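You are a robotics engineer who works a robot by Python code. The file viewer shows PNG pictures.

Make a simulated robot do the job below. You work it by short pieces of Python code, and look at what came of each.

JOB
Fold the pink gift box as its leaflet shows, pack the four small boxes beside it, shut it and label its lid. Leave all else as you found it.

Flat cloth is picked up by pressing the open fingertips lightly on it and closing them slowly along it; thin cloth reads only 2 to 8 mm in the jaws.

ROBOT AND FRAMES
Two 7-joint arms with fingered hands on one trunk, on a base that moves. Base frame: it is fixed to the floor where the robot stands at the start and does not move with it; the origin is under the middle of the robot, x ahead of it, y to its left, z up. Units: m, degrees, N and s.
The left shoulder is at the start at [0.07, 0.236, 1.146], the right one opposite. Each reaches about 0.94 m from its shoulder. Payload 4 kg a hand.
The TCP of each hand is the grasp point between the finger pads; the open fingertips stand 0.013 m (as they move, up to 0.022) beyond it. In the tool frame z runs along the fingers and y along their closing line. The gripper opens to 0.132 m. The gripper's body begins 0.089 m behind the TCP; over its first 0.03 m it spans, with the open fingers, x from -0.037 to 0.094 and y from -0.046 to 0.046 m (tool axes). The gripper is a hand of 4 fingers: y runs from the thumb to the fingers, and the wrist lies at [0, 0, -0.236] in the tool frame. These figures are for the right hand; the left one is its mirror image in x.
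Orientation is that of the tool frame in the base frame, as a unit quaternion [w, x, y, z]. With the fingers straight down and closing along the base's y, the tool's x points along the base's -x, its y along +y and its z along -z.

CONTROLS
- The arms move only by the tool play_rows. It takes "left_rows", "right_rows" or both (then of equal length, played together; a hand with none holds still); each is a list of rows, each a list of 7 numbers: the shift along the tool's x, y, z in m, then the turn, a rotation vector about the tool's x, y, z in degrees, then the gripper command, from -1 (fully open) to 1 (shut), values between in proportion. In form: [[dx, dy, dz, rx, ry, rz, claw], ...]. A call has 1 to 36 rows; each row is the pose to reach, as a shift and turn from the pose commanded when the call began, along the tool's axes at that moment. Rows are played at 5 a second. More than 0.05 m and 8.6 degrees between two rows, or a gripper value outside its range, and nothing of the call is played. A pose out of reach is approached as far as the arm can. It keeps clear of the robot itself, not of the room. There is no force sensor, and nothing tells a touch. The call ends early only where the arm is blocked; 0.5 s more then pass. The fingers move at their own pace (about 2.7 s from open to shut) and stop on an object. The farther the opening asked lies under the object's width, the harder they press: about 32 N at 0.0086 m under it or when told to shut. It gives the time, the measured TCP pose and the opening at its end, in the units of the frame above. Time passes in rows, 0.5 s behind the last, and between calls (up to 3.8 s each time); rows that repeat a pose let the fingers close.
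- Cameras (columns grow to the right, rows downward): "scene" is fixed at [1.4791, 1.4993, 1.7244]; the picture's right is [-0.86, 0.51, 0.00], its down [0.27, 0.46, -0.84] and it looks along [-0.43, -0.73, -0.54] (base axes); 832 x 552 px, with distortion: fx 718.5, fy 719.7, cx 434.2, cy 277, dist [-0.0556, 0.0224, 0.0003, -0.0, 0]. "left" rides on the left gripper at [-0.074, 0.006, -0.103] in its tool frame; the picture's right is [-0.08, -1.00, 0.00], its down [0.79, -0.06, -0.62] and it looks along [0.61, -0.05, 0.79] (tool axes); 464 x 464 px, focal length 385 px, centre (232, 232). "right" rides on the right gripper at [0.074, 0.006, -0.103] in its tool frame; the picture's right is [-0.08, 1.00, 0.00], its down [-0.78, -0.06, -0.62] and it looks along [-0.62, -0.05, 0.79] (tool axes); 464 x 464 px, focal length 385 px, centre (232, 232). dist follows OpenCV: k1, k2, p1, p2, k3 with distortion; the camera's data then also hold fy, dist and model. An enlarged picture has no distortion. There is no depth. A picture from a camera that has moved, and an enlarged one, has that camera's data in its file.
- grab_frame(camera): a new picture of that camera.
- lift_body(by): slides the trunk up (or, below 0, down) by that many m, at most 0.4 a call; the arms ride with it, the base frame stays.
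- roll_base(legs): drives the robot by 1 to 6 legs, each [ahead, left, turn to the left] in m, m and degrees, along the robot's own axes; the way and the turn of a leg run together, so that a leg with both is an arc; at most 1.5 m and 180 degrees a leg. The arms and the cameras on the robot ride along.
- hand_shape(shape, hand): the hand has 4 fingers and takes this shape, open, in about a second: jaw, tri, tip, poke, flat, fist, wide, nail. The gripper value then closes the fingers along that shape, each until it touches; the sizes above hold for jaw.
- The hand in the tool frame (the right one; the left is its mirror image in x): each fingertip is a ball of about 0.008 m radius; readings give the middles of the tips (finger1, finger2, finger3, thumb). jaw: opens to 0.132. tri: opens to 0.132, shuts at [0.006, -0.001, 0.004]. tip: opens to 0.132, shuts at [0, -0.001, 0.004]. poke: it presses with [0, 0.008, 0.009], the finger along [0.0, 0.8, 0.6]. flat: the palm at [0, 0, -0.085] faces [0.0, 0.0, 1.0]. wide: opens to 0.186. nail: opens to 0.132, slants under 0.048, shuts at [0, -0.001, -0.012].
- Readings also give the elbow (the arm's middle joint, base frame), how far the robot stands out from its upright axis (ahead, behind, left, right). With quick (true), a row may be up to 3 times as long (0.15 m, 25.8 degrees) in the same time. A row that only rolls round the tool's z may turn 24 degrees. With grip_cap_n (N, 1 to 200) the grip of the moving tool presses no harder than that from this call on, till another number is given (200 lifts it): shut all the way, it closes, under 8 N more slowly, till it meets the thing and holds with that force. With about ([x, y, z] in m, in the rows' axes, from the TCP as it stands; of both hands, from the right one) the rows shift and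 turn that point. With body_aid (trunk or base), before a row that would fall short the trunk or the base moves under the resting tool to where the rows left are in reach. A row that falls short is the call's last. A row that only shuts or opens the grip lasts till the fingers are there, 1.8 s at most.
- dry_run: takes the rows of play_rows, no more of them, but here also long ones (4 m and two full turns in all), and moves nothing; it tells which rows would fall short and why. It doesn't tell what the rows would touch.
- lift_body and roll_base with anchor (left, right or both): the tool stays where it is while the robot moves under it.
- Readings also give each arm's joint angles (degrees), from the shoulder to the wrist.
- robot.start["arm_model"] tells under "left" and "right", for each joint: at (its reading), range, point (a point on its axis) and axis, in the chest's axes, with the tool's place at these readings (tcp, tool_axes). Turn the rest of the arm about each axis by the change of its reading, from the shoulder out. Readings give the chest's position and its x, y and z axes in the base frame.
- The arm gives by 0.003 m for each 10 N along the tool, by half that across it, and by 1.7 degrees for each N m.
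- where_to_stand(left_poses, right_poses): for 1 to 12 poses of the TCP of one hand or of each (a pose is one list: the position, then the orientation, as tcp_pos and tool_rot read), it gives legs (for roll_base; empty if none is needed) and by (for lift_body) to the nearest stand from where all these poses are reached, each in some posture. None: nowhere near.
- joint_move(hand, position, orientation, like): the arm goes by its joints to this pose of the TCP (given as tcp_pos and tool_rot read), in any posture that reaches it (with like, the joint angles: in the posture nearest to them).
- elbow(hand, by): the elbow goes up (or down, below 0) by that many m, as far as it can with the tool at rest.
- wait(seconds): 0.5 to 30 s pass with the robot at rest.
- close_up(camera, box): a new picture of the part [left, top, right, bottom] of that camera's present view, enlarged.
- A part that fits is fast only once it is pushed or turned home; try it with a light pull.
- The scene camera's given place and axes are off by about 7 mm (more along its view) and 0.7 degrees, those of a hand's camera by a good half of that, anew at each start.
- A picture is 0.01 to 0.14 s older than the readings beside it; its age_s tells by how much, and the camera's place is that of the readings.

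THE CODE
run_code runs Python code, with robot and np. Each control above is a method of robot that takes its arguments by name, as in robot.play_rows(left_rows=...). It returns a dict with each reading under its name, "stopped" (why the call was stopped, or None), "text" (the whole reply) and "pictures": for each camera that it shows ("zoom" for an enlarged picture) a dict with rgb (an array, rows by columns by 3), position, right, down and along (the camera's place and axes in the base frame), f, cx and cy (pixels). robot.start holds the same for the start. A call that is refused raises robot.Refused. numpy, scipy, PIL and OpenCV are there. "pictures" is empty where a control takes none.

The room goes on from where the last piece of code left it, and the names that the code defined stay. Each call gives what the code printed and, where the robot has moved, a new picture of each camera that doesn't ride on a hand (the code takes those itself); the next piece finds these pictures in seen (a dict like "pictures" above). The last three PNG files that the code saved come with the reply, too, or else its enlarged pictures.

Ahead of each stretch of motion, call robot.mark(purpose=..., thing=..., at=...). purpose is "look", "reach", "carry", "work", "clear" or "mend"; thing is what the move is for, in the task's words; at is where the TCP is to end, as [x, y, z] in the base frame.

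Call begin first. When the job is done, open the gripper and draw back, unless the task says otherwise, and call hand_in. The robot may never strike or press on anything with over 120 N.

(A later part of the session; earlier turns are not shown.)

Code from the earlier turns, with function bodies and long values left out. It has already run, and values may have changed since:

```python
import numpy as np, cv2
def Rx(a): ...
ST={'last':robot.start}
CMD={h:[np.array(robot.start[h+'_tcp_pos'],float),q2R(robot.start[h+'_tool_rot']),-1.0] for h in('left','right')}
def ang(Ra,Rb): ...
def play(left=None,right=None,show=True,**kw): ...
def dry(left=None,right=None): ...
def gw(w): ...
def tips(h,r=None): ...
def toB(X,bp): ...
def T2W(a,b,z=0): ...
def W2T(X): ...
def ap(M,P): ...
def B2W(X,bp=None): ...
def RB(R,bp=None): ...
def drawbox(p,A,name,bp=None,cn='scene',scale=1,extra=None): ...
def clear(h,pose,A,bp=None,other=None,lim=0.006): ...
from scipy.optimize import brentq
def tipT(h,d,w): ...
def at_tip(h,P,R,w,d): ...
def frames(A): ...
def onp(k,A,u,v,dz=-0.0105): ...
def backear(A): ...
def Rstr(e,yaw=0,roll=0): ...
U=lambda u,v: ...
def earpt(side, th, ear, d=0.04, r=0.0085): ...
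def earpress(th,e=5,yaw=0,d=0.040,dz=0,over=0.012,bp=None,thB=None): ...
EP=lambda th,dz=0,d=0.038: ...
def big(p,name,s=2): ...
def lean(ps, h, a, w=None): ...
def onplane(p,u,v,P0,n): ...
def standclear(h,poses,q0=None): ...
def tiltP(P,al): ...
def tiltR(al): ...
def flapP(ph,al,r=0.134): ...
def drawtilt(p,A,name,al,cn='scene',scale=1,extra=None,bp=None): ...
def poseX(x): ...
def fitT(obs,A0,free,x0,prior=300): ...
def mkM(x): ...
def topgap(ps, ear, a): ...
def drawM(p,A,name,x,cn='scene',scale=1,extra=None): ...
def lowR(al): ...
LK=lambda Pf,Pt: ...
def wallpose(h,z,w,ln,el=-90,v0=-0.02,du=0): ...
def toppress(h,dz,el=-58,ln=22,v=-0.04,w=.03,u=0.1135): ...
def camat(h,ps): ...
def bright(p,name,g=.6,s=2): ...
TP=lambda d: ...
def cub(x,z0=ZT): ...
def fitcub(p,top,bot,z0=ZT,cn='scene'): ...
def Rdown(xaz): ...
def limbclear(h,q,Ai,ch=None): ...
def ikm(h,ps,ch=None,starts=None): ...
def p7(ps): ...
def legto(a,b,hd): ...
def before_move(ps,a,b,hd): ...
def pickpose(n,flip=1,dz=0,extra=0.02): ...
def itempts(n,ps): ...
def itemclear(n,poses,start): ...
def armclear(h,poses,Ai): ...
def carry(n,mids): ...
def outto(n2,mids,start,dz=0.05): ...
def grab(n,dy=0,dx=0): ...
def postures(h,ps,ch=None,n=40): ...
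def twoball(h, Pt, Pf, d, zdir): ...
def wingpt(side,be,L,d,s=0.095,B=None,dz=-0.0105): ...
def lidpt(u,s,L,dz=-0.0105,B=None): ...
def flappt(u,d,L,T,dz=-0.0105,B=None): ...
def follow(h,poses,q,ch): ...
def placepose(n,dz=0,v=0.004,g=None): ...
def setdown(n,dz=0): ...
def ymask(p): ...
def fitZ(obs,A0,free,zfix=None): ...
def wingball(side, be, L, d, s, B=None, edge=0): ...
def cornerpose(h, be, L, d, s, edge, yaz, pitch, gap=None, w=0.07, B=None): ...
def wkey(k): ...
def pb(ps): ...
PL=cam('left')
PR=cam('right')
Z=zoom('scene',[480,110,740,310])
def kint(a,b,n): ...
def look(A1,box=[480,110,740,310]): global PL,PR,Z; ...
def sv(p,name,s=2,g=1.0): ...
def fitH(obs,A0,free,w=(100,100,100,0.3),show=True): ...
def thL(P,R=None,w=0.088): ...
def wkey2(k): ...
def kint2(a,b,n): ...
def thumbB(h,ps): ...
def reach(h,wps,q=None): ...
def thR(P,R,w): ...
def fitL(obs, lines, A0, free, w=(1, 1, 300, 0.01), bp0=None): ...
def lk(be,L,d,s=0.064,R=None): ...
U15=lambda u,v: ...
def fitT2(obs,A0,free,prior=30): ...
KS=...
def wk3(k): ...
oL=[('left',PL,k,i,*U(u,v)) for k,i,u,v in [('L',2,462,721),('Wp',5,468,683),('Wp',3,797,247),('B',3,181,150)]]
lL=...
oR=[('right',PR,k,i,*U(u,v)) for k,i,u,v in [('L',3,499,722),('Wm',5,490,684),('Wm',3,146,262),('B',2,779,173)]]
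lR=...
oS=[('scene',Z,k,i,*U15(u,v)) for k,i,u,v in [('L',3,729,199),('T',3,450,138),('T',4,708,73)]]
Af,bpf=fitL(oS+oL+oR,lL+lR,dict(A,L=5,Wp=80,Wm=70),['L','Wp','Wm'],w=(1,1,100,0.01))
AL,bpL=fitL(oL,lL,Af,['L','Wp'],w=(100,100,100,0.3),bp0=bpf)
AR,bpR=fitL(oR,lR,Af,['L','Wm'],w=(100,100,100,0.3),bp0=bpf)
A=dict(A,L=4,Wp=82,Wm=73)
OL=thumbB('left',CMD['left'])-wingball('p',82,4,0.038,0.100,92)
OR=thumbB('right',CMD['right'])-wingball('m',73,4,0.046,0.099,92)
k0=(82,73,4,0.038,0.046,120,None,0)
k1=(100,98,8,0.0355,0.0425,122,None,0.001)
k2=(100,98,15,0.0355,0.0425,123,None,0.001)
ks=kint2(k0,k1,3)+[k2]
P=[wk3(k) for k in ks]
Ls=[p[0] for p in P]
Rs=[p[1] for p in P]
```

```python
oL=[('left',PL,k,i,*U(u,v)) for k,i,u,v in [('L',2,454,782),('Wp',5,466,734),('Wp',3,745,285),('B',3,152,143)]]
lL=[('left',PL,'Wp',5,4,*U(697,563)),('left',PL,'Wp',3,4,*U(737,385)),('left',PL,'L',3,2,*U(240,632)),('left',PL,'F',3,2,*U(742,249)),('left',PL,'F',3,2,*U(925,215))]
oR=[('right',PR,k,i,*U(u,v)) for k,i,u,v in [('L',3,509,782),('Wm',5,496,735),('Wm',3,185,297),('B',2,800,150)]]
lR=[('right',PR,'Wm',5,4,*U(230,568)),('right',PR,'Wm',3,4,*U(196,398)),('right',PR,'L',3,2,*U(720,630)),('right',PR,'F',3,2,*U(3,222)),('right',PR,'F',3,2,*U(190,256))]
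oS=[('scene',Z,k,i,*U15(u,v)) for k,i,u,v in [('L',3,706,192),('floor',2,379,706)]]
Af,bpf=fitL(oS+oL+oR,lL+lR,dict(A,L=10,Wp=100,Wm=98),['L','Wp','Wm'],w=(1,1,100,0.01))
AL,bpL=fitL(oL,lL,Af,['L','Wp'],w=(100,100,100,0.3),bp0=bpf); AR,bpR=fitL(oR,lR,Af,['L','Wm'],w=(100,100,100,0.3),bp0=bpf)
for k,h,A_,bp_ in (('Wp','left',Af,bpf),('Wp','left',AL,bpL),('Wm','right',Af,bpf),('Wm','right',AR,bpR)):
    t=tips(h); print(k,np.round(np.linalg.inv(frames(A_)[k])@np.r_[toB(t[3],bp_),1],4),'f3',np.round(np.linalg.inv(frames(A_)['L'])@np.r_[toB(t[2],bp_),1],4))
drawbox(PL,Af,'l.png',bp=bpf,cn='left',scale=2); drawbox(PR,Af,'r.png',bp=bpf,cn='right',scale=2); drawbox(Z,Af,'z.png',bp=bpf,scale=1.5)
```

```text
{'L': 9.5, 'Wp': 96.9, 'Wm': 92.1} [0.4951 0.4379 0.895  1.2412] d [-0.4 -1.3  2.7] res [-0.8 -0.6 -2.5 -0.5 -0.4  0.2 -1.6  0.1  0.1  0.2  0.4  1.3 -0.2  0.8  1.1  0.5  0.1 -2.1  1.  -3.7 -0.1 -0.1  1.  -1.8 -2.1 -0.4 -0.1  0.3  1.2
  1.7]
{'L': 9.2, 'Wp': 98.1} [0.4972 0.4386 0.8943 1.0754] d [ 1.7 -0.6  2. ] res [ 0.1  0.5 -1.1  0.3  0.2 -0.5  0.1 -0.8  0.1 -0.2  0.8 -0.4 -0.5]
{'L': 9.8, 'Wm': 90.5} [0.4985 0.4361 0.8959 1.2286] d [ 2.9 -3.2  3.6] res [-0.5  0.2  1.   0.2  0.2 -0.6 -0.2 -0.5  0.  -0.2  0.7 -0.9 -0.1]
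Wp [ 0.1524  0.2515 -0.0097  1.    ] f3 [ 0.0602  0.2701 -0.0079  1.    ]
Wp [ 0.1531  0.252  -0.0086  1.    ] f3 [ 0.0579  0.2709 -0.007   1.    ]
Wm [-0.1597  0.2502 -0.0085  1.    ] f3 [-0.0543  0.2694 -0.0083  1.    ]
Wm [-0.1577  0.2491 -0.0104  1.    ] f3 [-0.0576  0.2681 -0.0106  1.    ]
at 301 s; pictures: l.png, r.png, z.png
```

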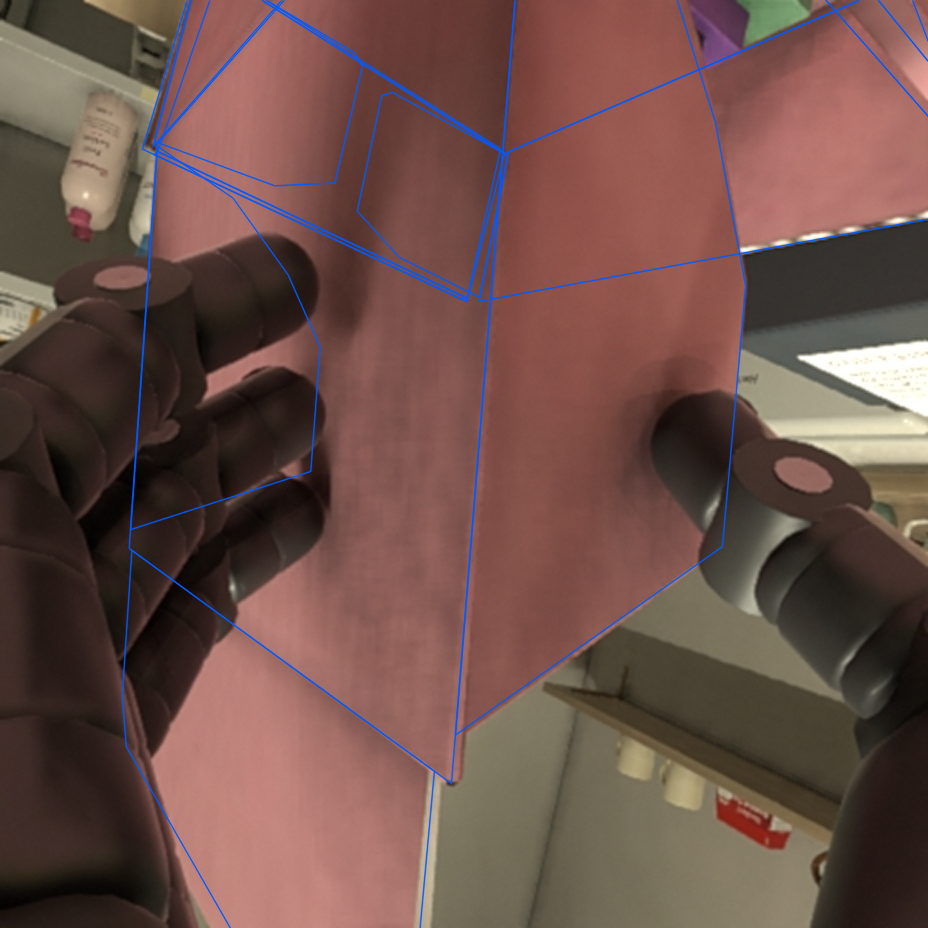

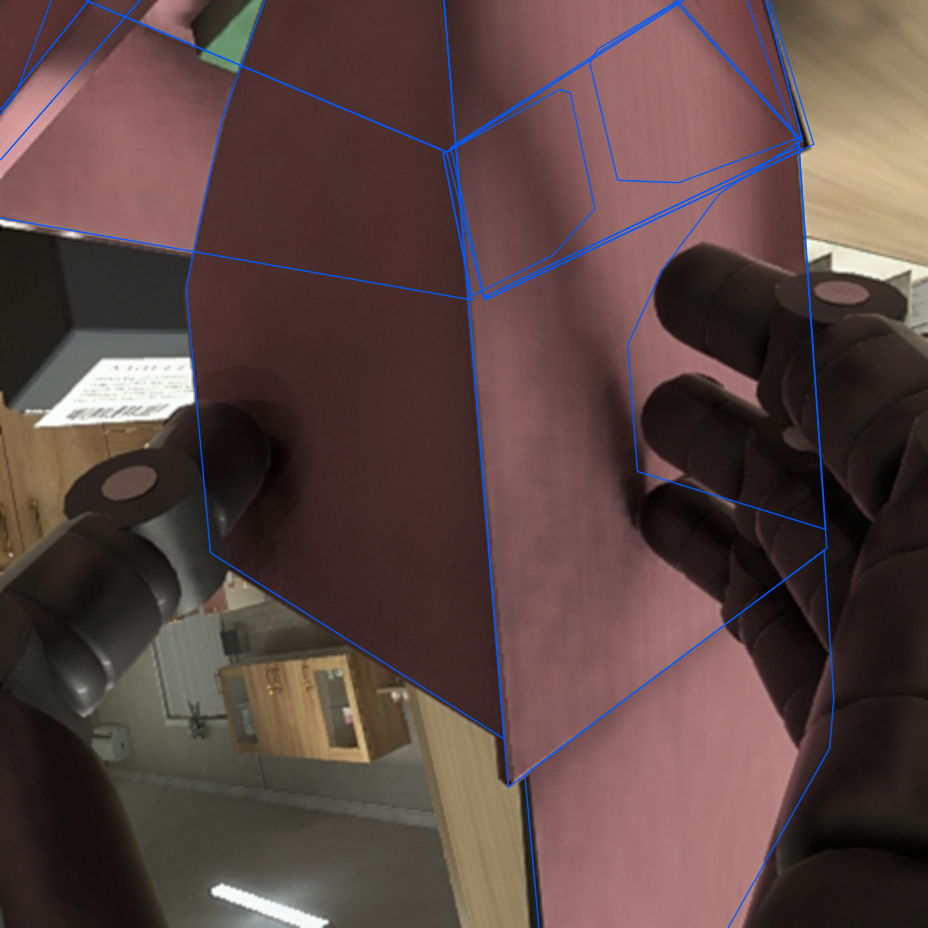

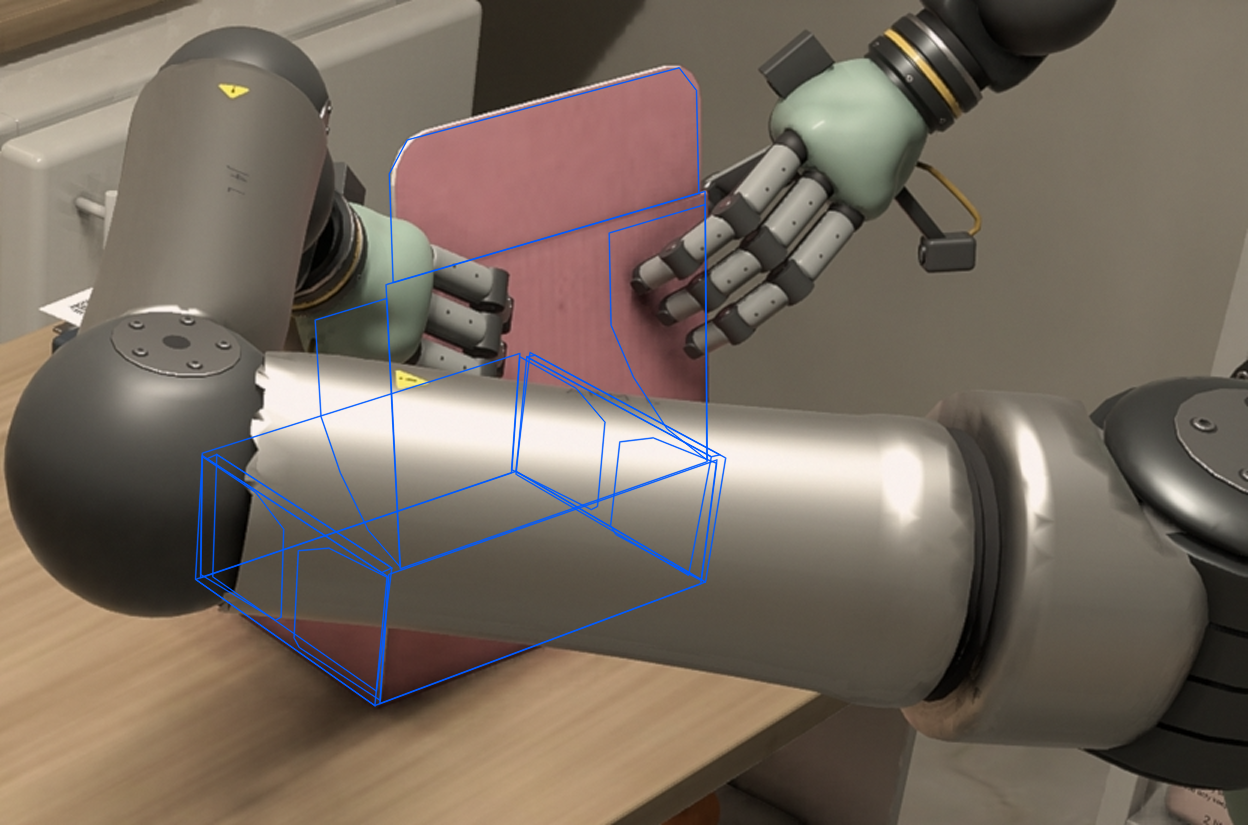

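```python
BP=np.array([0.4955,0.4378,0.8923,1.2]); A=dict(A,L=9.5,Wp=97,Wm=92)
def digB(h,ps,d): return toB(ps[0]+ps[1]@tipT(h,d,(1-ps[2])*.066),BP)
def inL(P,L): return (np.linalg.inv(frames(dict(A,L=L))['L'])@np.r_[P,1])[:3]-[0,0.155,0]
C0={h:tuple(CMD[h]) for h in CMD}
for h in CMD: print(h,[np.round(inL(digB(h,C0[h],d),9.5),4) for d in('f1','f','f3','t')])
def lower(h,L,ds,sq,turn=0.62):
    m=1 if h=='left' else -1; c=C0[h]; w=(1-c[2])*.066
    R=RB(Rx((L-9.5)*turn))@RB(np.eye(3)).T@c[1]; t0=inL(digB(h,c,'t'),9.5); g0=max(inL(digB(h,c,d),9.5)[2] for d in('f1','f','f3'))
    def ps(dd): return at_tip(h,B2W(ap(frames(dict(A,L=L))['L'],[(t0[0]-m*sq,0.155+t0[1]+ds,dd)])[0]),R,w,'t')
    p=ps(t0[2]); g=max(inL(digB(h,p,d),L)[2] for d in('f1','f','f3')); p=ps(t0[2]+g0-g); return (p[0],p[1],c[2])
LK=[(12,0,0.002),(18,0,0.003),(26,0.001,0.003),(34,0.002,0.003),(42,0.004,0.003),(50,0.006,0.003),(56,0.008,0.003)]
Ls=[lower('left',*k) for k in LK]; Rs=[lower('right',*k) for k in LK]
for k,a,b in zip(LK,Ls,Rs):
    A_=dict(A,L=k[0],Wp=99,Wm=95); print(k,np.round(inL(digB('left',a,'t'),k[0]),3),np.round(inL(digB('right',b,'t'),k[0]),3),np.round(inL(digB('right',b,'f3'),k[0]),3),thumbB('right',b),clear('left',a,A_,other=b,lim=0.007),clear('right',b,A_,lim=0.007))
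dry(Ls,Rs)
robot.mark(purpose='work',thing="lower the lid with its wings inside",at=[float(x) for x in Ls[-1][0]])
r=play(Ls[:4],Rs[:4]); look(dict(A,L=34,Wp=99,Wm=95))
```

```text
left [array([ 0.0815,  0.0804, -0.0231]), array([ 0.0701,  0.0988, -0.0154]), array([ 0.0587,  0.1172, -0.0077]), array([0.1092, 0.0982, 0.0445])]
right [array([-0.0763,  0.0805, -0.0276]), array([-0.065 ,  0.099 , -0.0197]), array([-0.0538,  0.1174, -0.0118]), array([-0.1118,  0.098 ,  0.0495])]
(12, 0, 0.002) [0.107 0.098 0.045] [-0.11   0.098  0.05 ] [-0.052  0.116 -0.012] [-0.1098  0.0028  0.1605] ['f3tip/L -0', 'thtip/Wp -1'] ['f3tip/L 4', 'thtip/Wm -1']
(18, 0, 0.003) [0.106 0.098 0.045] [-0.109  0.098  0.05 ] [-0.051  0.114 -0.012] [-0.1088 -0.0062  0.1522] ['f2tip/L 6', 'f3tip/L -0', 'thtip/Wp -2'] ['f3tip/L 4', 'thtip/Wm -2']
(26, 0.001, 0.003) [0.106 0.099 0.046] [-0.109  0.099  0.051] [-0.051  0.112 -0.012] [-0.1088 -0.0169  0.1408] ['f2tip/L 5', 'f3tip/L -0', 'thtip/Wp -2'] ['f3tip/L 4', 'thtip/Wm -2']
(34, 0.002, 0.003) [0.106 0.1   0.047] [-0.109  0.1    0.052] [-0.051  0.109 -0.012] [-0.1088 -0.0259  0.1279] ['f2tip/L 4', 'f3tip/L -0', 'thtip/Wp -2'] ['f3tip/L 4', 'thtip/Wm -2']
(42, 0.004, 0.003) [0.106 0.102 0.047] [-0.109  0.102  0.052] [-0.051  0.108 -0.012] [-0.1088 -0.0336  0.1145] ['f1tip/L 7', 'f2tip/L 3', 'f3tip/L -0', 'thtip/Wp -2'] ['f3tip/L 4', 'thtip/Wm -2']
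(50, 0.006, 0.003) [0.106 0.104 0.048] [-0.109  0.104  0.052] [-0.051  0.106 -0.012] [-0.1088 -0.0394  0.1001] ['f1tip/L 5', 'f2tip/L 2', 'f3tip/L -0', 'thtip/Wp -2'] ['f2tip/L 7', 'f3tip/L 4', 'thtip/Wm -2']
(56, 0.008, 0.003) [0.106 0.106 0.048] [-0.109  0.106  0.053] [-0.051  0.106 -0.012] [-0.1088 -0.0429  0.0891] ['f1tip/L 3', 'f2tip/L 1', 'f3tip/L -0', 'thtip/Wp -2'] ['f2tip/L 6', 'f3tip/L 4', 'thtip/Wm -2', 'thtip/Om 7', 'thtip/Sm 3', 'thtip/Im 3']
every row is in reach
left fingertips at the last pose, as now bent (base frame): [[0.574, 0.464, 1.017], [0.562, 0.446, 1.026], [0.551, 0.428, 1.035], [0.604, 0.401, 0.987]]
right fingertips at the last pose, as now bent (base frame): [[0.423, 0.464, 1.017], [0.434, 0.446, 1.027], [0.446, 0.429, 1.036], [0.388, 0.393, 0.982]]
t=301.9 stopped=None
 left p=[0.5876 0.4457 1.0426] err=[2.9 0.4 2.1] 0.3deg w=0.0539 j=[99.9, 45.7, -97.5, 87.8, -51.5, 32.3, 7.6] el=[0.9243, 0.7594, 1.2738]
 right p=[0.4083 0.4408 1.0367] err=[ 0.9 -1.  -3. ] 0.2deg w=0.0664 j=[93.4, 43.1, -87.9, 91.3, -54.4, 22.3, 13.1] el=[0.0107, 0.7082, 1.2503]
L [array([0.0807, 0.0478, 0.1477]), array([0.0689, 0.0322, 0.1608]), array([0.0585, 0.0165, 0.1742]), array([ 0.1098, -0.0217,  0.1327])]
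R [array([-0.0721,  0.0493,  0.143 ]), array([-0.0609,  0.0349,  0.1568]), array([-0.0497,  0.0205,  0.17  ]), array([-0.1088, -0.0275,  0.1238])]
at 302 s; pictures: scene, l.png, r.png, z.png
```

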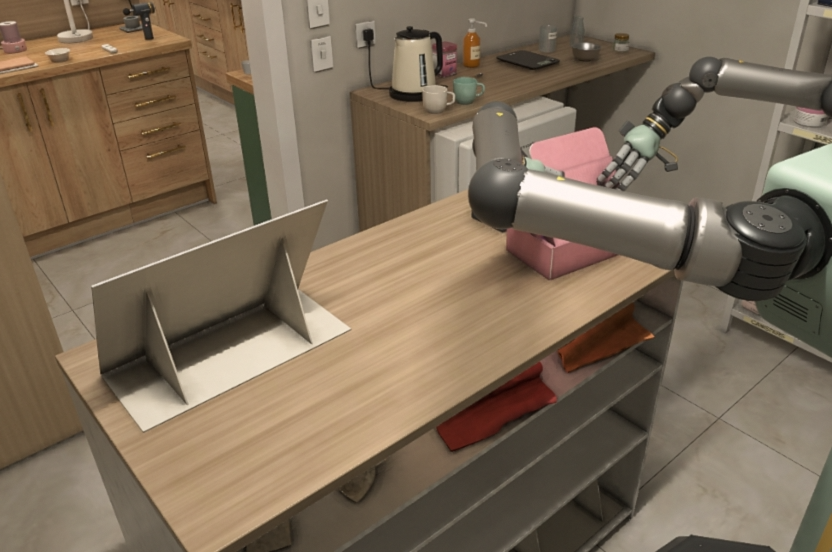

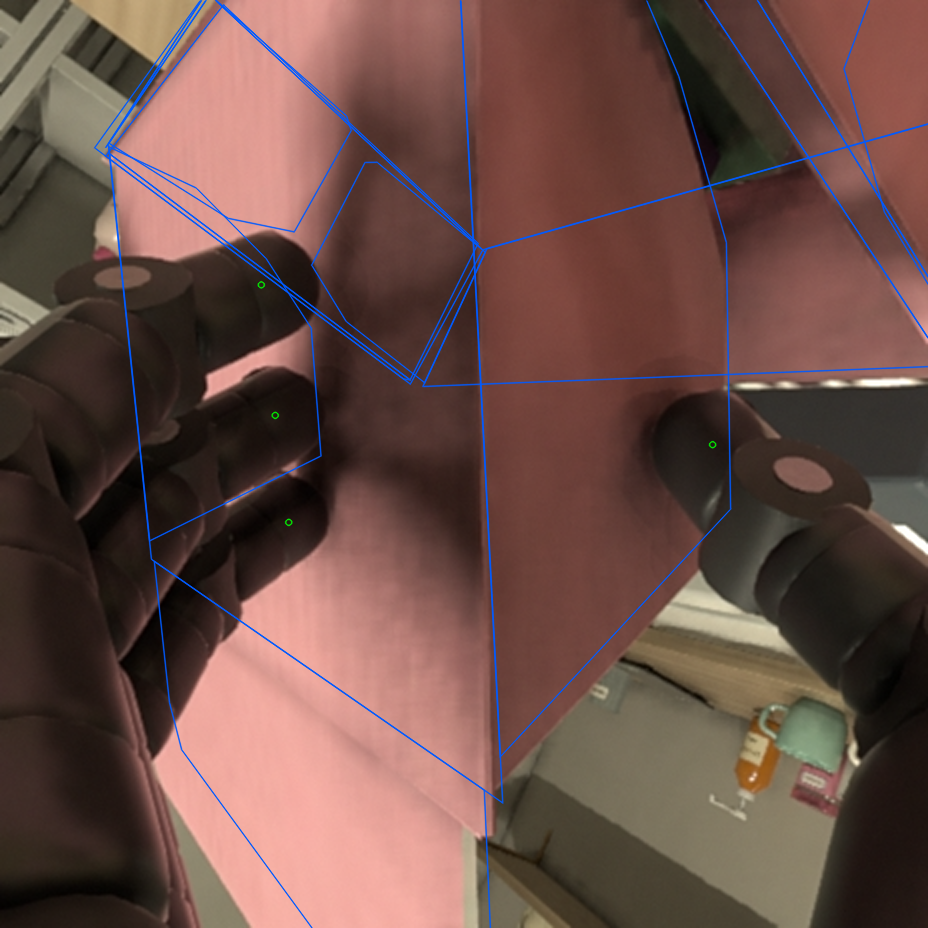

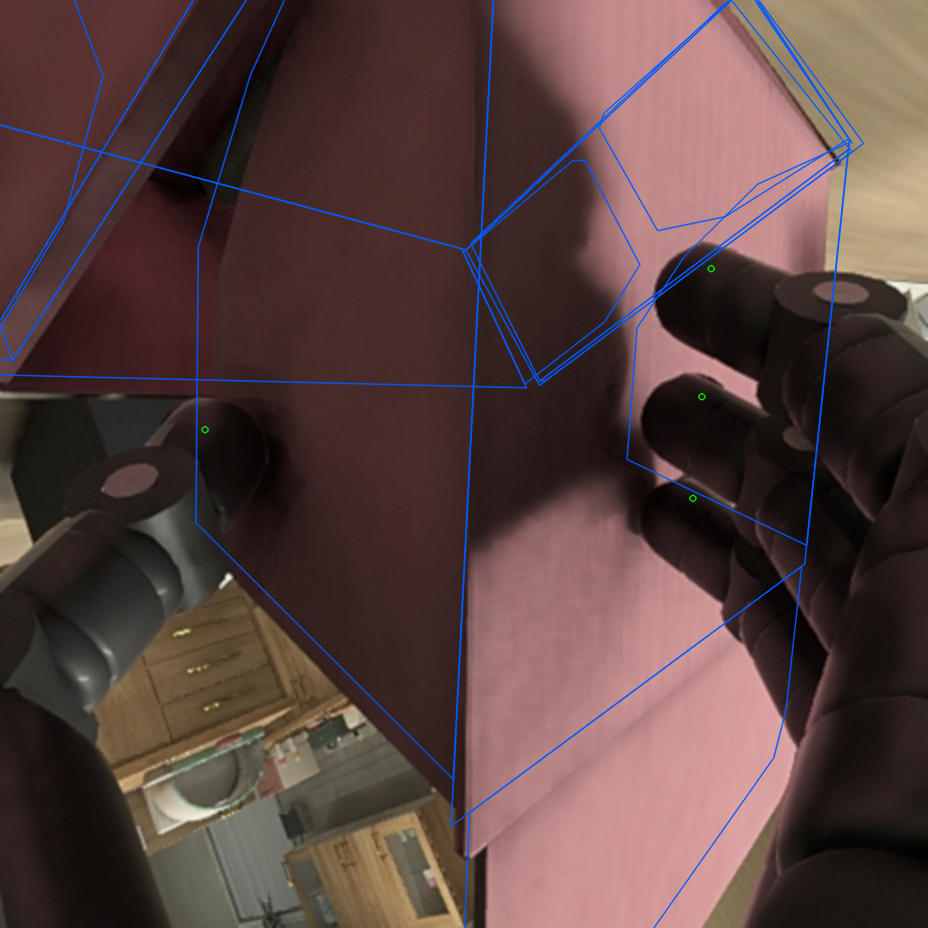

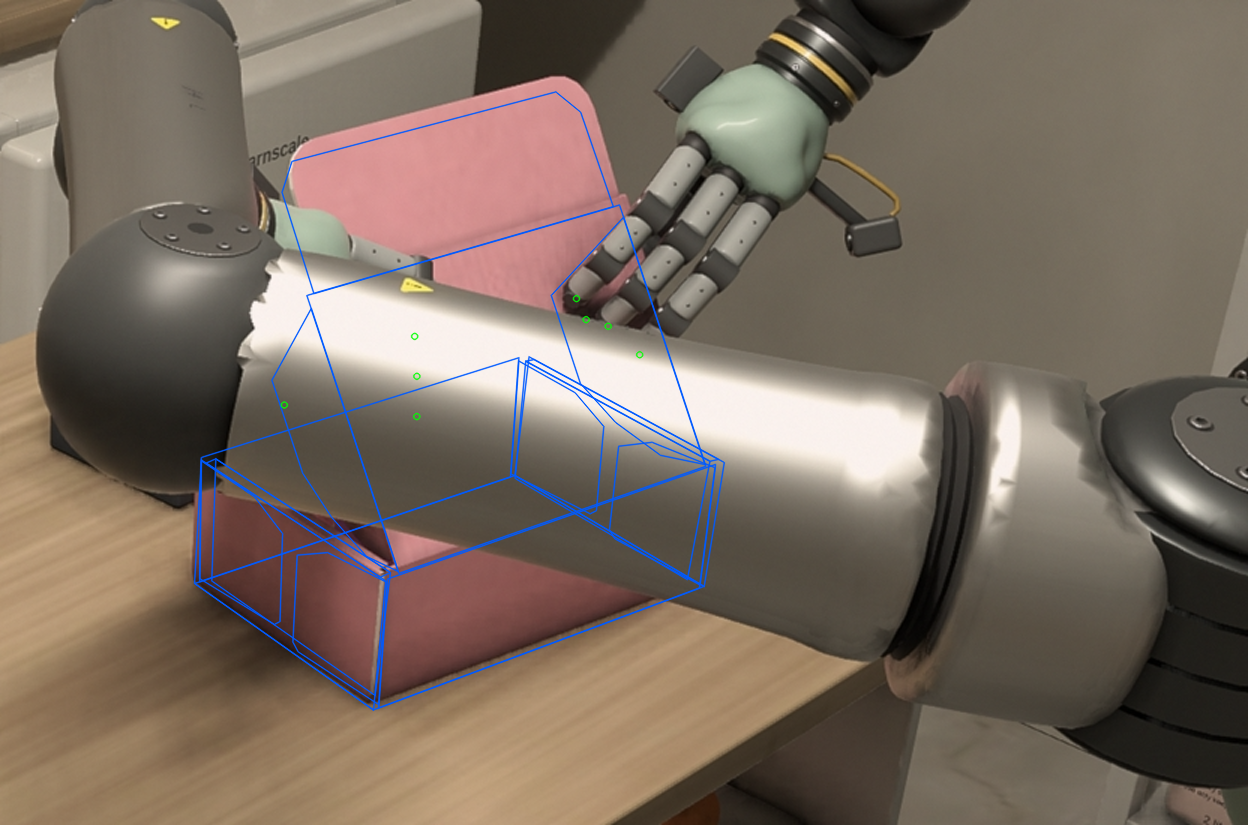

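```python
LK=[(41,0.004,0.002),(47,0.006,0.001),(53,0.008,0.0),(54,0.008,-0.011)]
Ls=[lower('left',*k) for k in LK]; Rs=[lower('right',*k) for k in LK]
print([thumbB('right',b) for b in Rs])
r=play(Ls,Rs); A=dict(A,L=51,Wp=90,Wm=90); look(A); sv(PL,'l.png',2,0.6); sv(PR,'r.png',2,0.5)
```

```text
[array([-0.1098, -0.0329,  0.1164]), array([-0.1108, -0.0381,  0.1061]), array([-0.1118, -0.0421,  0.0952]), array([-0.1228, -0.0424,  0.0932])]
t=303.5 stopped=None
 left p=[0.5997 0.4227 1.013 ] err=[ 0.6 -0.6  0.7] 0.3deg w=0.0542 j=[99.6, 34.4, -104.4, 66.3, -58.2, 47.8, 2.8] el=[0.8737, 0.7193, 1.2737]
 right p=[0.3967 0.4214 1.0109] err=[ 2.9  1.3 -0.5] 0.4deg w=0.0654 j=[93.7, 34.9, -92.4, 72.4, -61.1, 36.1, 8.8] el=[0.0565, 0.6803, 1.2503]
L [array([0.092, 0.024, 0.127]), array([0.0803, 0.006 , 0.1364]), array([ 0.0696, -0.0112,  0.1454]), array([ 0.121 , -0.0401,  0.0991])]
R [array([-0.084 ,  0.0293,  0.1271]), array([-0.0729,  0.0123,  0.1374]), array([-0.062 , -0.0056,  0.1471]), array([-0.1196, -0.0403,  0.093 ])]
at 303 s; pictures: scene, z.png, l.png, r.png
```

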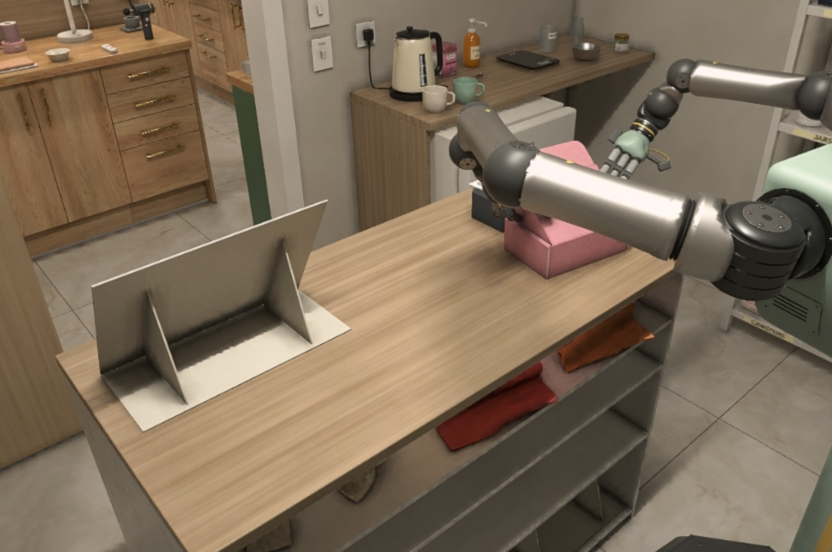

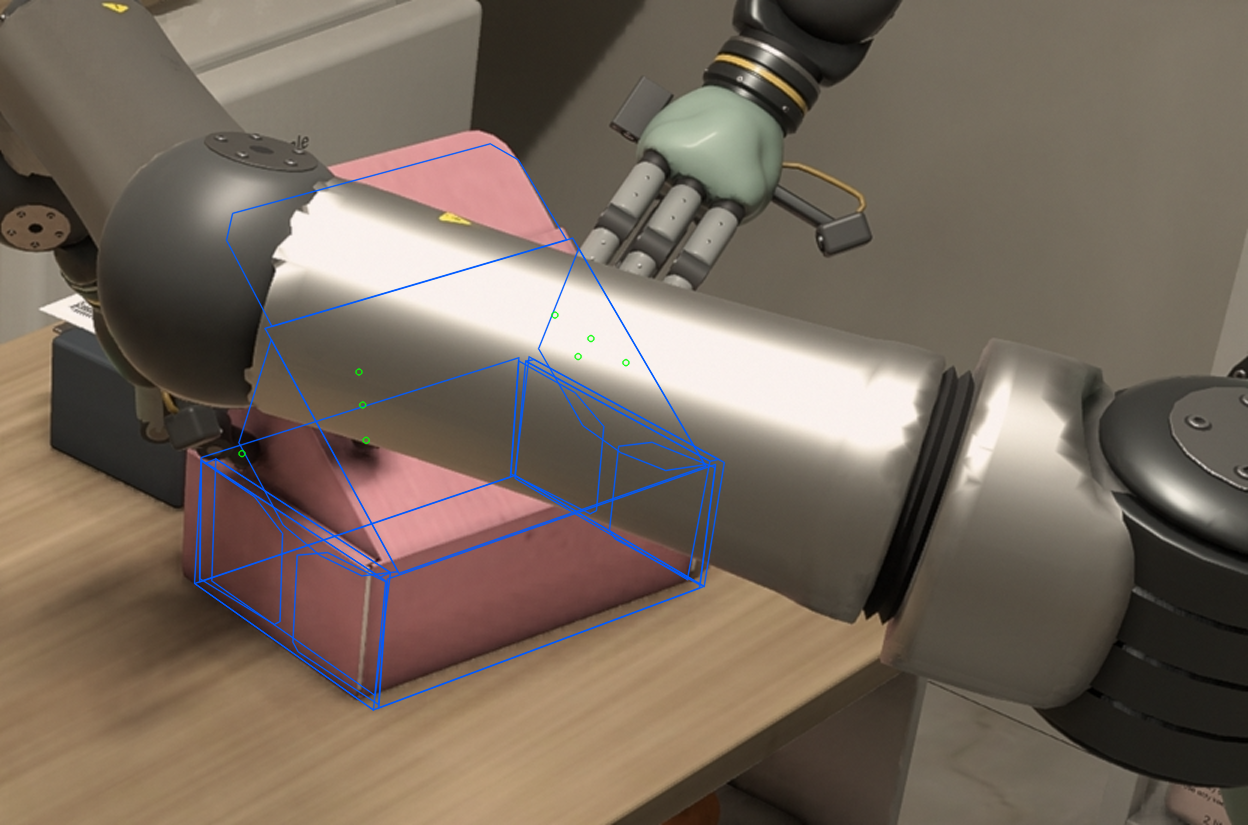

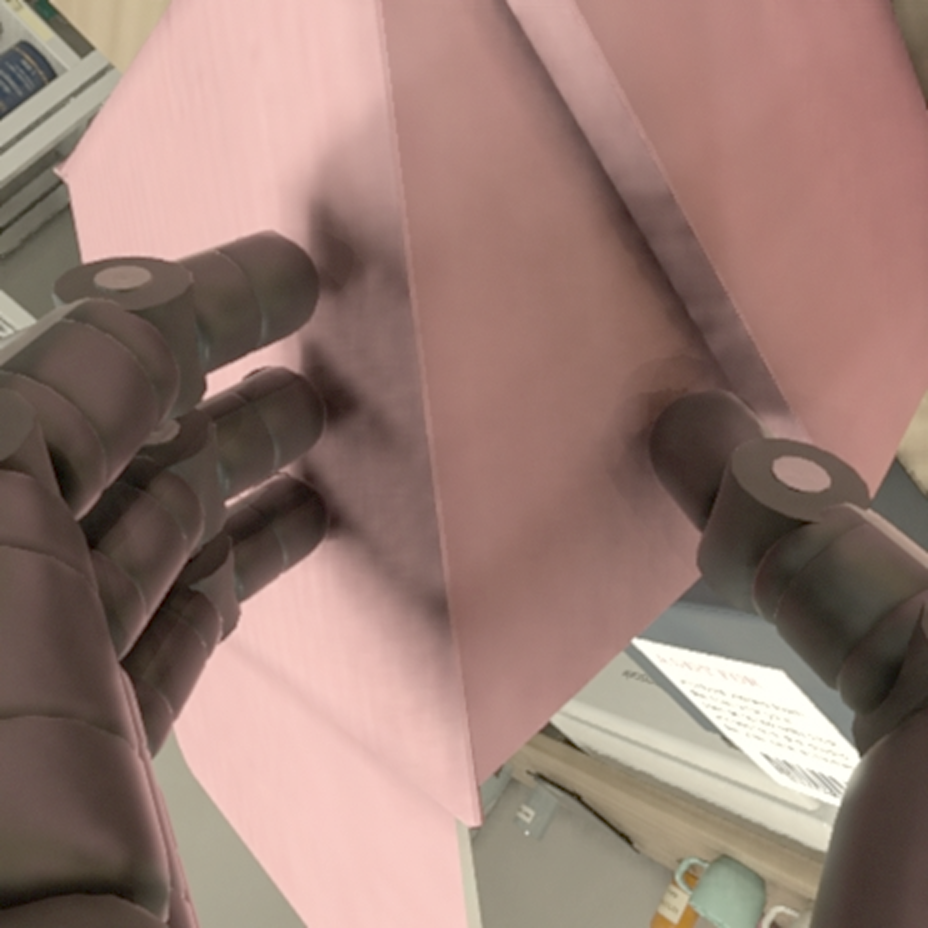

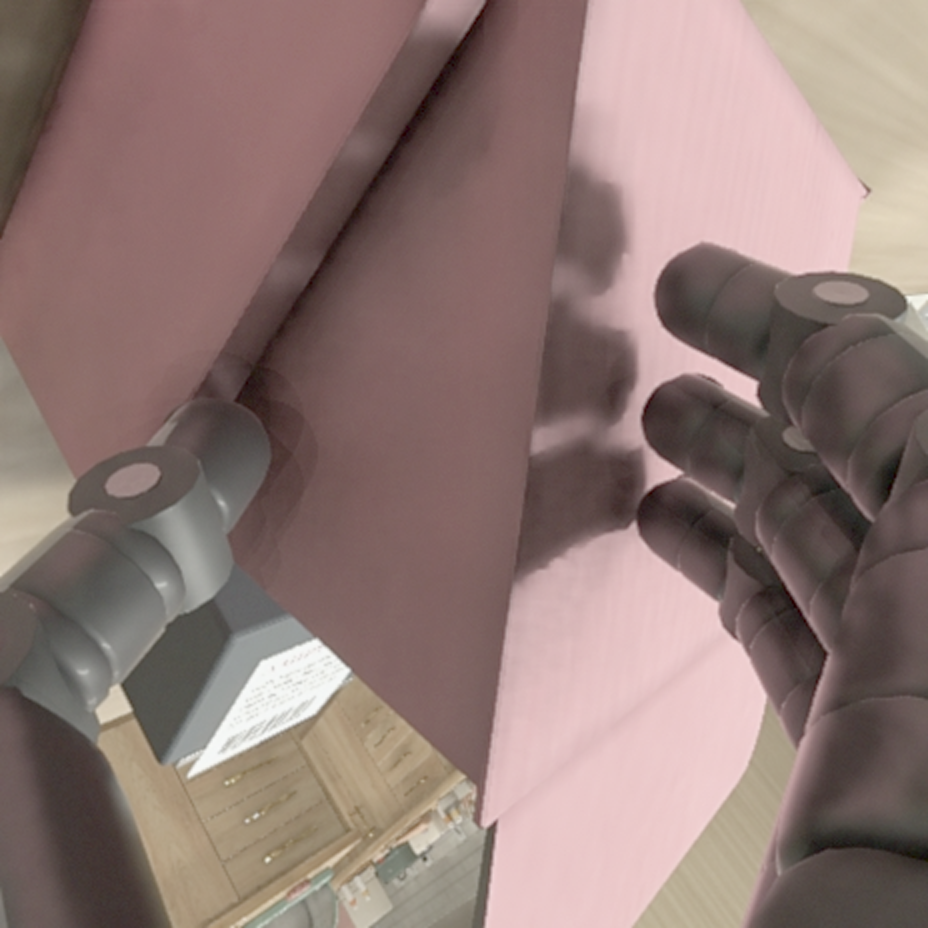

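```python
oL=[('left',PL,k,i,*U(u,v)) for k,i,u,v in [('L',2,476,825),('Wp',5,482,782),('B',3,62,174)]]
lL=[('left',PL,'Wp',5,4,*U(697,577)),('left',PL,'L',2,1,*U(380,2)),('left',PL,'L',3,2,*U(250,657)),('left',PL,'Op',2,1,*U(578,2)),('left',PL,'Op',2,1,*U(800,425)),('left',PL,'Op',0,1,*U(900,450))]
oR=[('right',PR,k,i,*U(u,v)) for k,i,u,v in [('L',3,487,826),('Wm',5,478,782),('B',2,864,190)]]
lR=[('right',PR,'Wm',5,4,*U(237,566)),('right',PR,'L',3,0,*U(587,2)),('right',PR,'L',3,2,*U(720,636)),('right',PR,'Om',2,1,*U(426,2)),('right',PR,'Om',2,1,*U(200,390)),('right',PR,'Om',0,1,*U(40,410))]
oS=[('scene',Z,k,i,*U15(u,v)) for k,i,u,v in [('L',3,562,229),('Op',3,359,696),('Op',0,183,577),('Op',1,189,451),('Op',2,369,569),('Om',3,692,578)]]
Af,bpf=fitL(oS+oL+oR,lL+lR,A,['L','B'],w=(1,1,100,0.01))
AL,bpL=fitL(oL,lL,Af,['L'],w=(100,100,100,0.3),bp0=bpf); AR,bpR=fitL(oR,lR,Af,['L'],w=(100,100,100,0.3),bp0=bpf); AS,bpS=fitL(oS,[],Af,['L'],w=(1,1,1000,0.01),bp0=bpf)
drawbox(PL,Af,'l.png',bp=bpf,cn='left',scale=2); drawbox(PR,Af,'r.png',bp=bpf,cn='right',scale=2); drawbox(Z,Af,'z.png',bp=bpf,scale=1.5)
print([np.round(toB(T2W(a,b)+[0,0,0],bpf),3) for a,b in((0.12,-0.361),(0.238,-0.361))], W2T(bpf[:3]))
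```

```text
{'L': 49.0, 'B': 93.6} [0.4976 0.4275 0.8931 0.3735] d [  1.9 -10.4   0.8] res [-2.3  0.2 -2.8  1.8 -1.6 -2.3 -1.4 -0.6 -1.8  0.8 -1.9  0.9 -0.5  0.4 -2.4  0.9  3.1 -0.8 -1.4 -0.1  1.1  0.7 -0.2 -0.8  1.7  0.8  1.1 -3.8 -2.1
 -4.5 -2.2  0.4  0.1  0.3 -0.1  2.3]
{'L': 49.7} [0.5021 0.4299 0.8944 1.0564] d [ 6.4 -8.   2.1] res [ 1.2  1.6 -0.8  1.8  1.6 -1.8  0.6  1.3  1.1 -1.   0.6 -0.6]
{'L': 49.1} [0.4963 0.4277 0.8936 0.0083] d [  0.6 -10.1   1.3] res [-1.7  0.6  0.8  1.4 -0.4 -0.1 -1.7  0.  -0.1 -0.1 -0.8  1. ]
{'L': 48.6} [0.4959 0.428  0.893  0.6401] d [ 0.2 -9.8  0.7] res [-0.6 -0.6 -0.3  1.8  0.2 -2.1  0.4 -0.5  0.6  0.8 -0.3  0.4]
[array([-0.041, -0.162, -0.002]), array([ 0.075, -0.142, -0.002])] [ 0.188  -0.208   0.0023]
at 303 s; pictures: l.png, r.png, z.png
```

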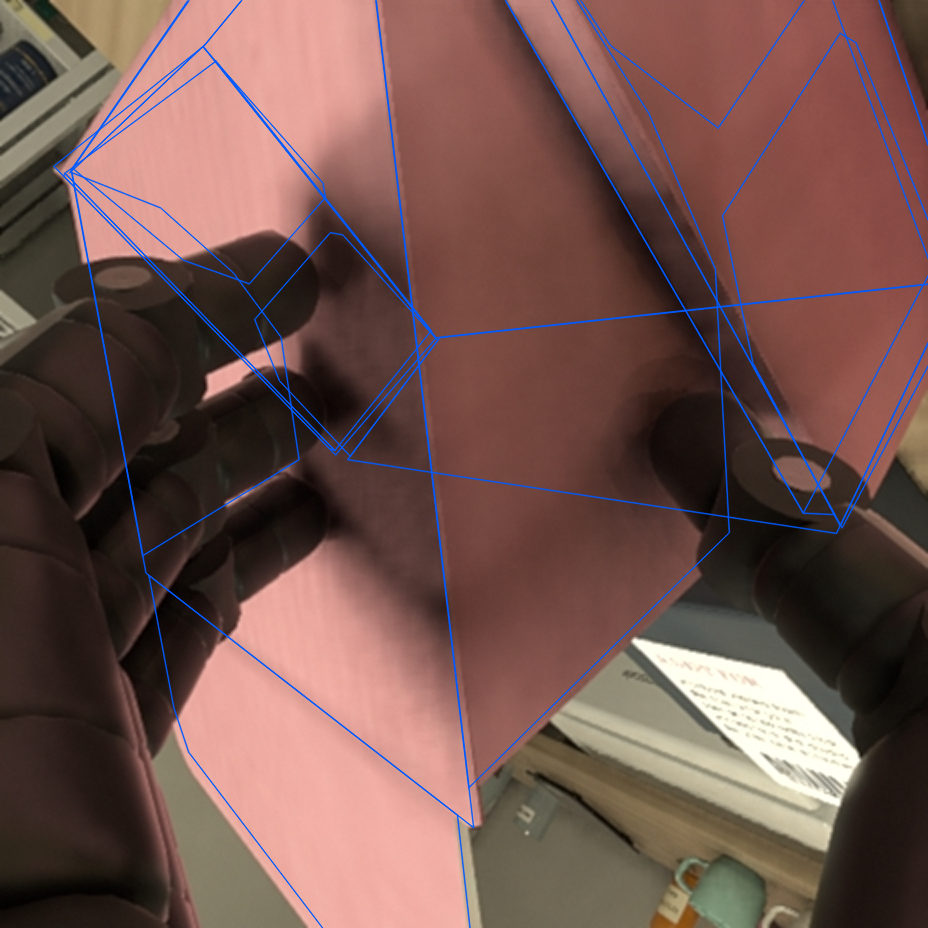

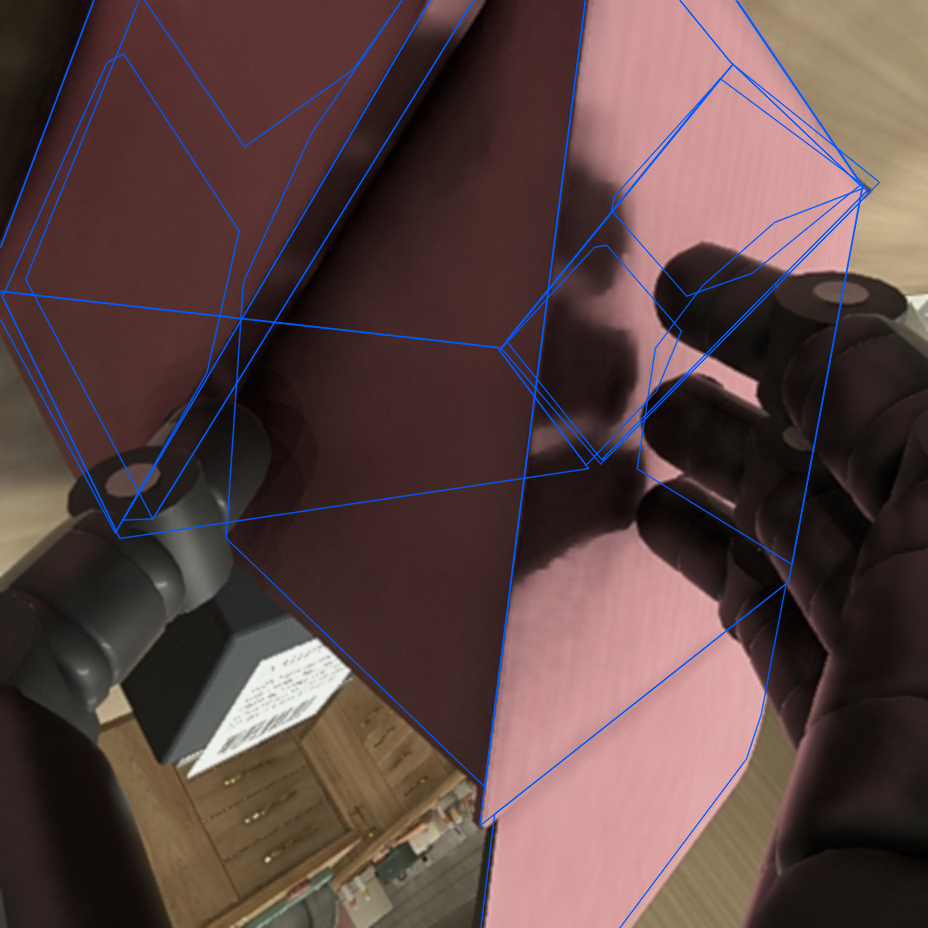

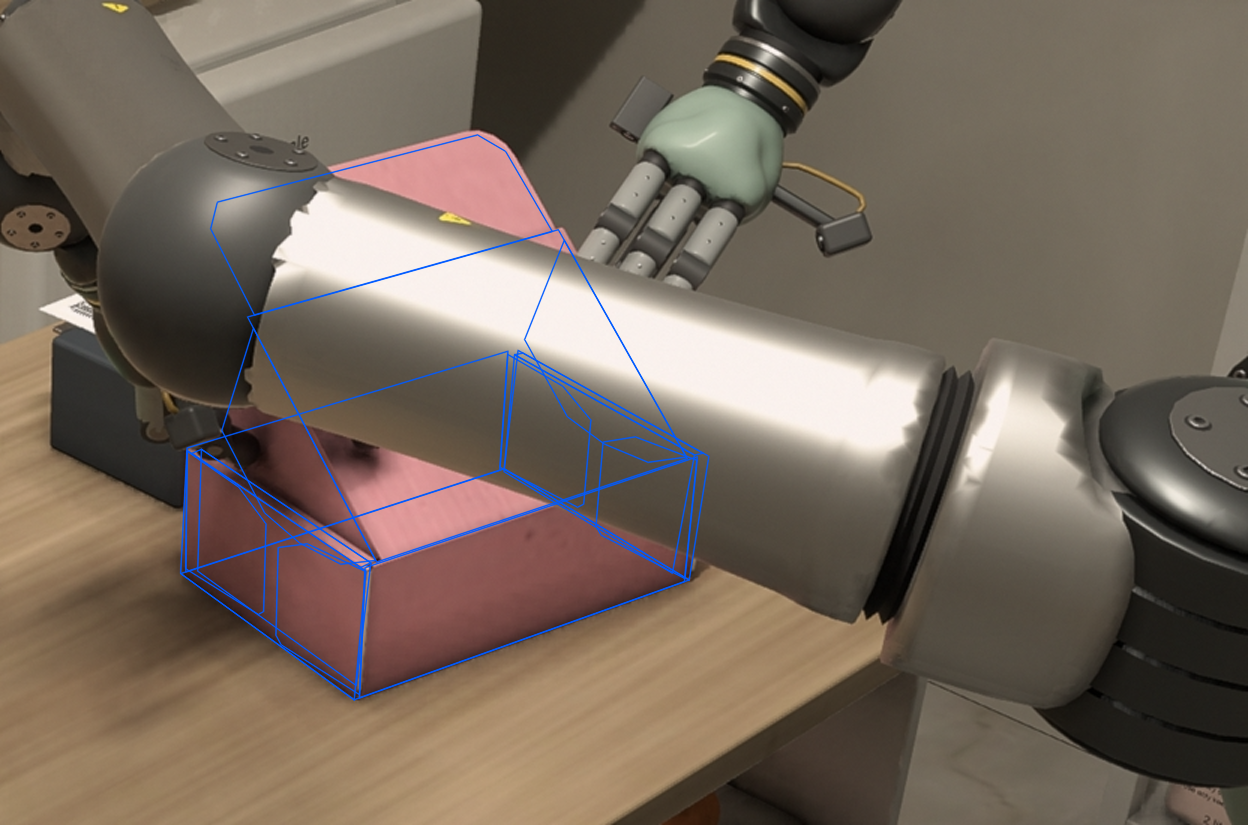

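```python
BP=np.array([0.4975,0.4282,0.8928,0.5]); A=dict(A,B=93.5,L=49,Wp=89,Wm=89,T=0)
def Aof(phi,T=0,B=93.5): return dict(A,B=B,L=180-B-phi,T=T)
UC=0.02; WB=0.072
def backstop(phi,gap=0.001,tg=0.0,B=93.5,u=UC,zf=0.064,yaw=0):
    # fingers on the back wall's outer face, thumb on the lid
    A_=Aof(phi,0,B); Pf=onp('B',A_,u,0.0776+zf,dz=-0.0095-gap); Lc=np.linalg.norm(tipT('right','f',WB)-tipT('right','t',WB))
    s=brentq(lambda s:np.linalg.norm(onp('L',A_,u,0.155+s,dz=-0.0095-tg)-Pf)-Lc,0.02,0.12); Pt=onp('L',A_,u,0.155+s,dz=-0.0095-tg)
    p=twoball('right',Pt,Pf,'f',(0,-0.5,-0.8)); return (p[0],p[1],gw(WB)),s
for phi in(37.5,21,0):
    p,s=backstop(phi); print(phi,round(s,3),pb(p),clear('right',p,Aof(phi),other=tuple(CMD['left']),lim=0.012))
WP=0.09
def pusher(phi,T,al,lam=20,e=0.013,gap=0.0,u=UC+0.005,B=93.5):
    tip=onp('T',Aof(phi,T,B),u,0.372,dz=0); a=np.radians(al); n=np.array([0,np.cos(a),-np.sin(a)]); dn=np.array([0,-np.sin(a),-np.cos(a)])
    z=dn*np.cos(np.radians(lam))+np.array([-1,0,0])*np.sin(np.radians(lam)); R=RB(np.column_stack([n,np.cross(z,n),z]))
    P=tip-n*(0.008+0.0015*abs(np.sin(np.radians(T-phi+al)))+gap)+dn*e
    return at_tip('left',B2W(P),R,WP,'f3')
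FK=[(37.5,0,50),(37.5,18,45),(37.5,37,38),(37.5,55,31),(37.5,72,24),(37.5,90,14),(37.5,110,3)]
HB=backstop(37.5)[0]
for k in FK:
    p=pusher(*k); print(k,pb(p),np.round(digB('left',p,'f3'),3),clear('left',p,Aof(*k[:2]),other=HB,lim=0.012))
for q,el in postures('left',pusher(*FK[0]),n=25): print(np.round(q).astype(int),np.round(el,2),follow('left',[pusher(*k) for k in FK],q,None))
print(ST['last']['left_joint angles'],ang(CMD['left'][1],pusher(*FK[0])[1]),ang(CMD['right'][1],HB[1]))
```

```text
37.5 0.072 p=[0.02   0.0565 0.0993] y=[-0.    0.71 -0.71] z=[ 0.   -0.71 -0.71] w=0.072 ['f1tip/B 2', 'f2tip/B 3', 'f3tip/B 3', 'f1tip/L 9', 'f2tip/L 9', 'f3tip/L 9', 'thtip/L 2']
21 0.073 p=[0.02   0.0492 0.0919] y=[ 0.    0.85 -0.52] z=[ 0.   -0.52 -0.85] w=0.072 ['f1tip/B 3', 'f2tip/B 3', 'f3tip/B 3', 'f1tip/L 9', 'f2tip/L 9', 'f3tip/L 9', 'thtip/L 1']
0 0.075 p=[0.02   0.0425 0.0799] y=[ 0.    0.97 -0.24] z=[ 0.   -0.24 -0.97] w=0.072 ['f1tip/B 3', 'f2tip/B 3', 'f3tip/B 3', 'f1tip/L 9', 'f2tip/L 9', 'f3tip/L 9', 'thtip/L 2']
(37.5, 0, 50) p=[-0.0231 -0.112   0.2398] y=[ 0.94 -0.26 -0.22] z=[-0.34 -0.72 -0.6 ] w=0.090 [ 0.025 -0.115  0.207] ['f3/T -0', 'f3tip/T 2']
(37.5, 18, 45) p=[-0.0231 -0.125   0.2201] y=[ 0.94 -0.24 -0.24] z=[-0.34 -0.66 -0.66] w=0.090 [ 0.025 -0.125  0.188] ['f3/T -0', 'f3tip/T 2']
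(37.5, 37, 38) p=[-0.0231 -0.1325  0.196 ] y=[ 0.94 -0.21 -0.27] z=[-0.34 -0.58 -0.74] w=0.090 [ 0.025 -0.128  0.164] ['f3/T 0', 'f3tip/T 2']
(37.5, 55, 31) p=[-0.0231 -0.1328  0.1726] y=[ 0.94 -0.18 -0.29] z=[-0.34 -0.48 -0.81] w=0.090 [ 0.025 -0.125  0.141] ['f3/T 0', 'f3tip/T 2']
(37.5, 72, 24) p=[-0.0231 -0.127   0.1517] y=[ 0.94 -0.14 -0.31] z=[-0.34 -0.38 -0.86] w=0.090 [ 0.025 -0.115  0.121] ['f3/T 1', 'f3tip/T 2']
(37.5, 90, 14) p=[-0.0231 -0.1159  0.1315] y=[ 0.94 -0.08 -0.33] z=[-0.34 -0.23 -0.91] w=0.090 [ 0.025 -0.099  0.104] ['f3/T 1', 'f3tip/T 2']
(37.5, 110, 3) p=[-0.0231 -0.0978  0.1147] y=[ 0.94 -0.02 -0.34] z=[-0.34 -0.05 -0.94] w=0.090 [ 0.025 -0.076  0.091] ['f3tip/F 8', 'f3/T 1', 'f3tip/T 3']
[ 122   19 -123   89  -31   -7 -116] [0.79 0.72 1.4 ] (np.float64(0.00022877920484504755), array([ 104.4574,   -7.473 , -138.8768,   30.462 ,  -43.5404,   61.7195, -117.7256]))
[  92   25  -76   85  -58  -25 -142] [0.82 0.69 1.25] (np.float64(0.00021358764242984744), array([ 100.6745,  -11.5428, -139.0015,   19.5352,  -52.6701,   65.2082, -127.0696]))
[  82   21  -59   83  -65  -34 -150] [0.8  0.68 1.2 ] (np.float64(0.00028377710932001596), array([ 100.6758,  -11.5413, -139.0002,   19.5389,  -52.6685,   65.2062, -127.0678]))
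[  74   16  -44   82  -71  -43 -158] [0.78 0.68 1.16] (np.float64(0.000261396735849769), array([ 100.6758,  -11.5413, -139.0002,   19.539 ,  -52.6685,   65.2062, -127.0677]))
[  65    7  -25   80  -77  -57 -169] [0.73 0.68 1.11] (np.float64(0.00023863306348280872), array([ 100.6758,  -11.5413, -139.0002,   19.539 ,  -52.6684,   65.2062, -127.0677]))
[ 57 -10  -1  80 -76 -77 167] [0.64 0.7  1.07] (np.float64(0.00027472749232069317), array([ 83.406 ,  -9.785 ,  16.4178,  10.0248, -54.4836, -87.1508, 149.0763]))
[ 47 -21   1  90 -19 -87 106] [0.58 0.75 1.03] (np.float64(5.569856191876541e-05), array([  67.9169,  -19.5028,   15.918 ,   42.8045,  -10.7748, -104.268 ,  108.6593]))
[99.6, 34.4, -104.4, 66.3, -58.2, 47.8, 2.8] 169.21742864964503 88.41256825446986
at 303 s; pictures: none, as the robot has not moved
```

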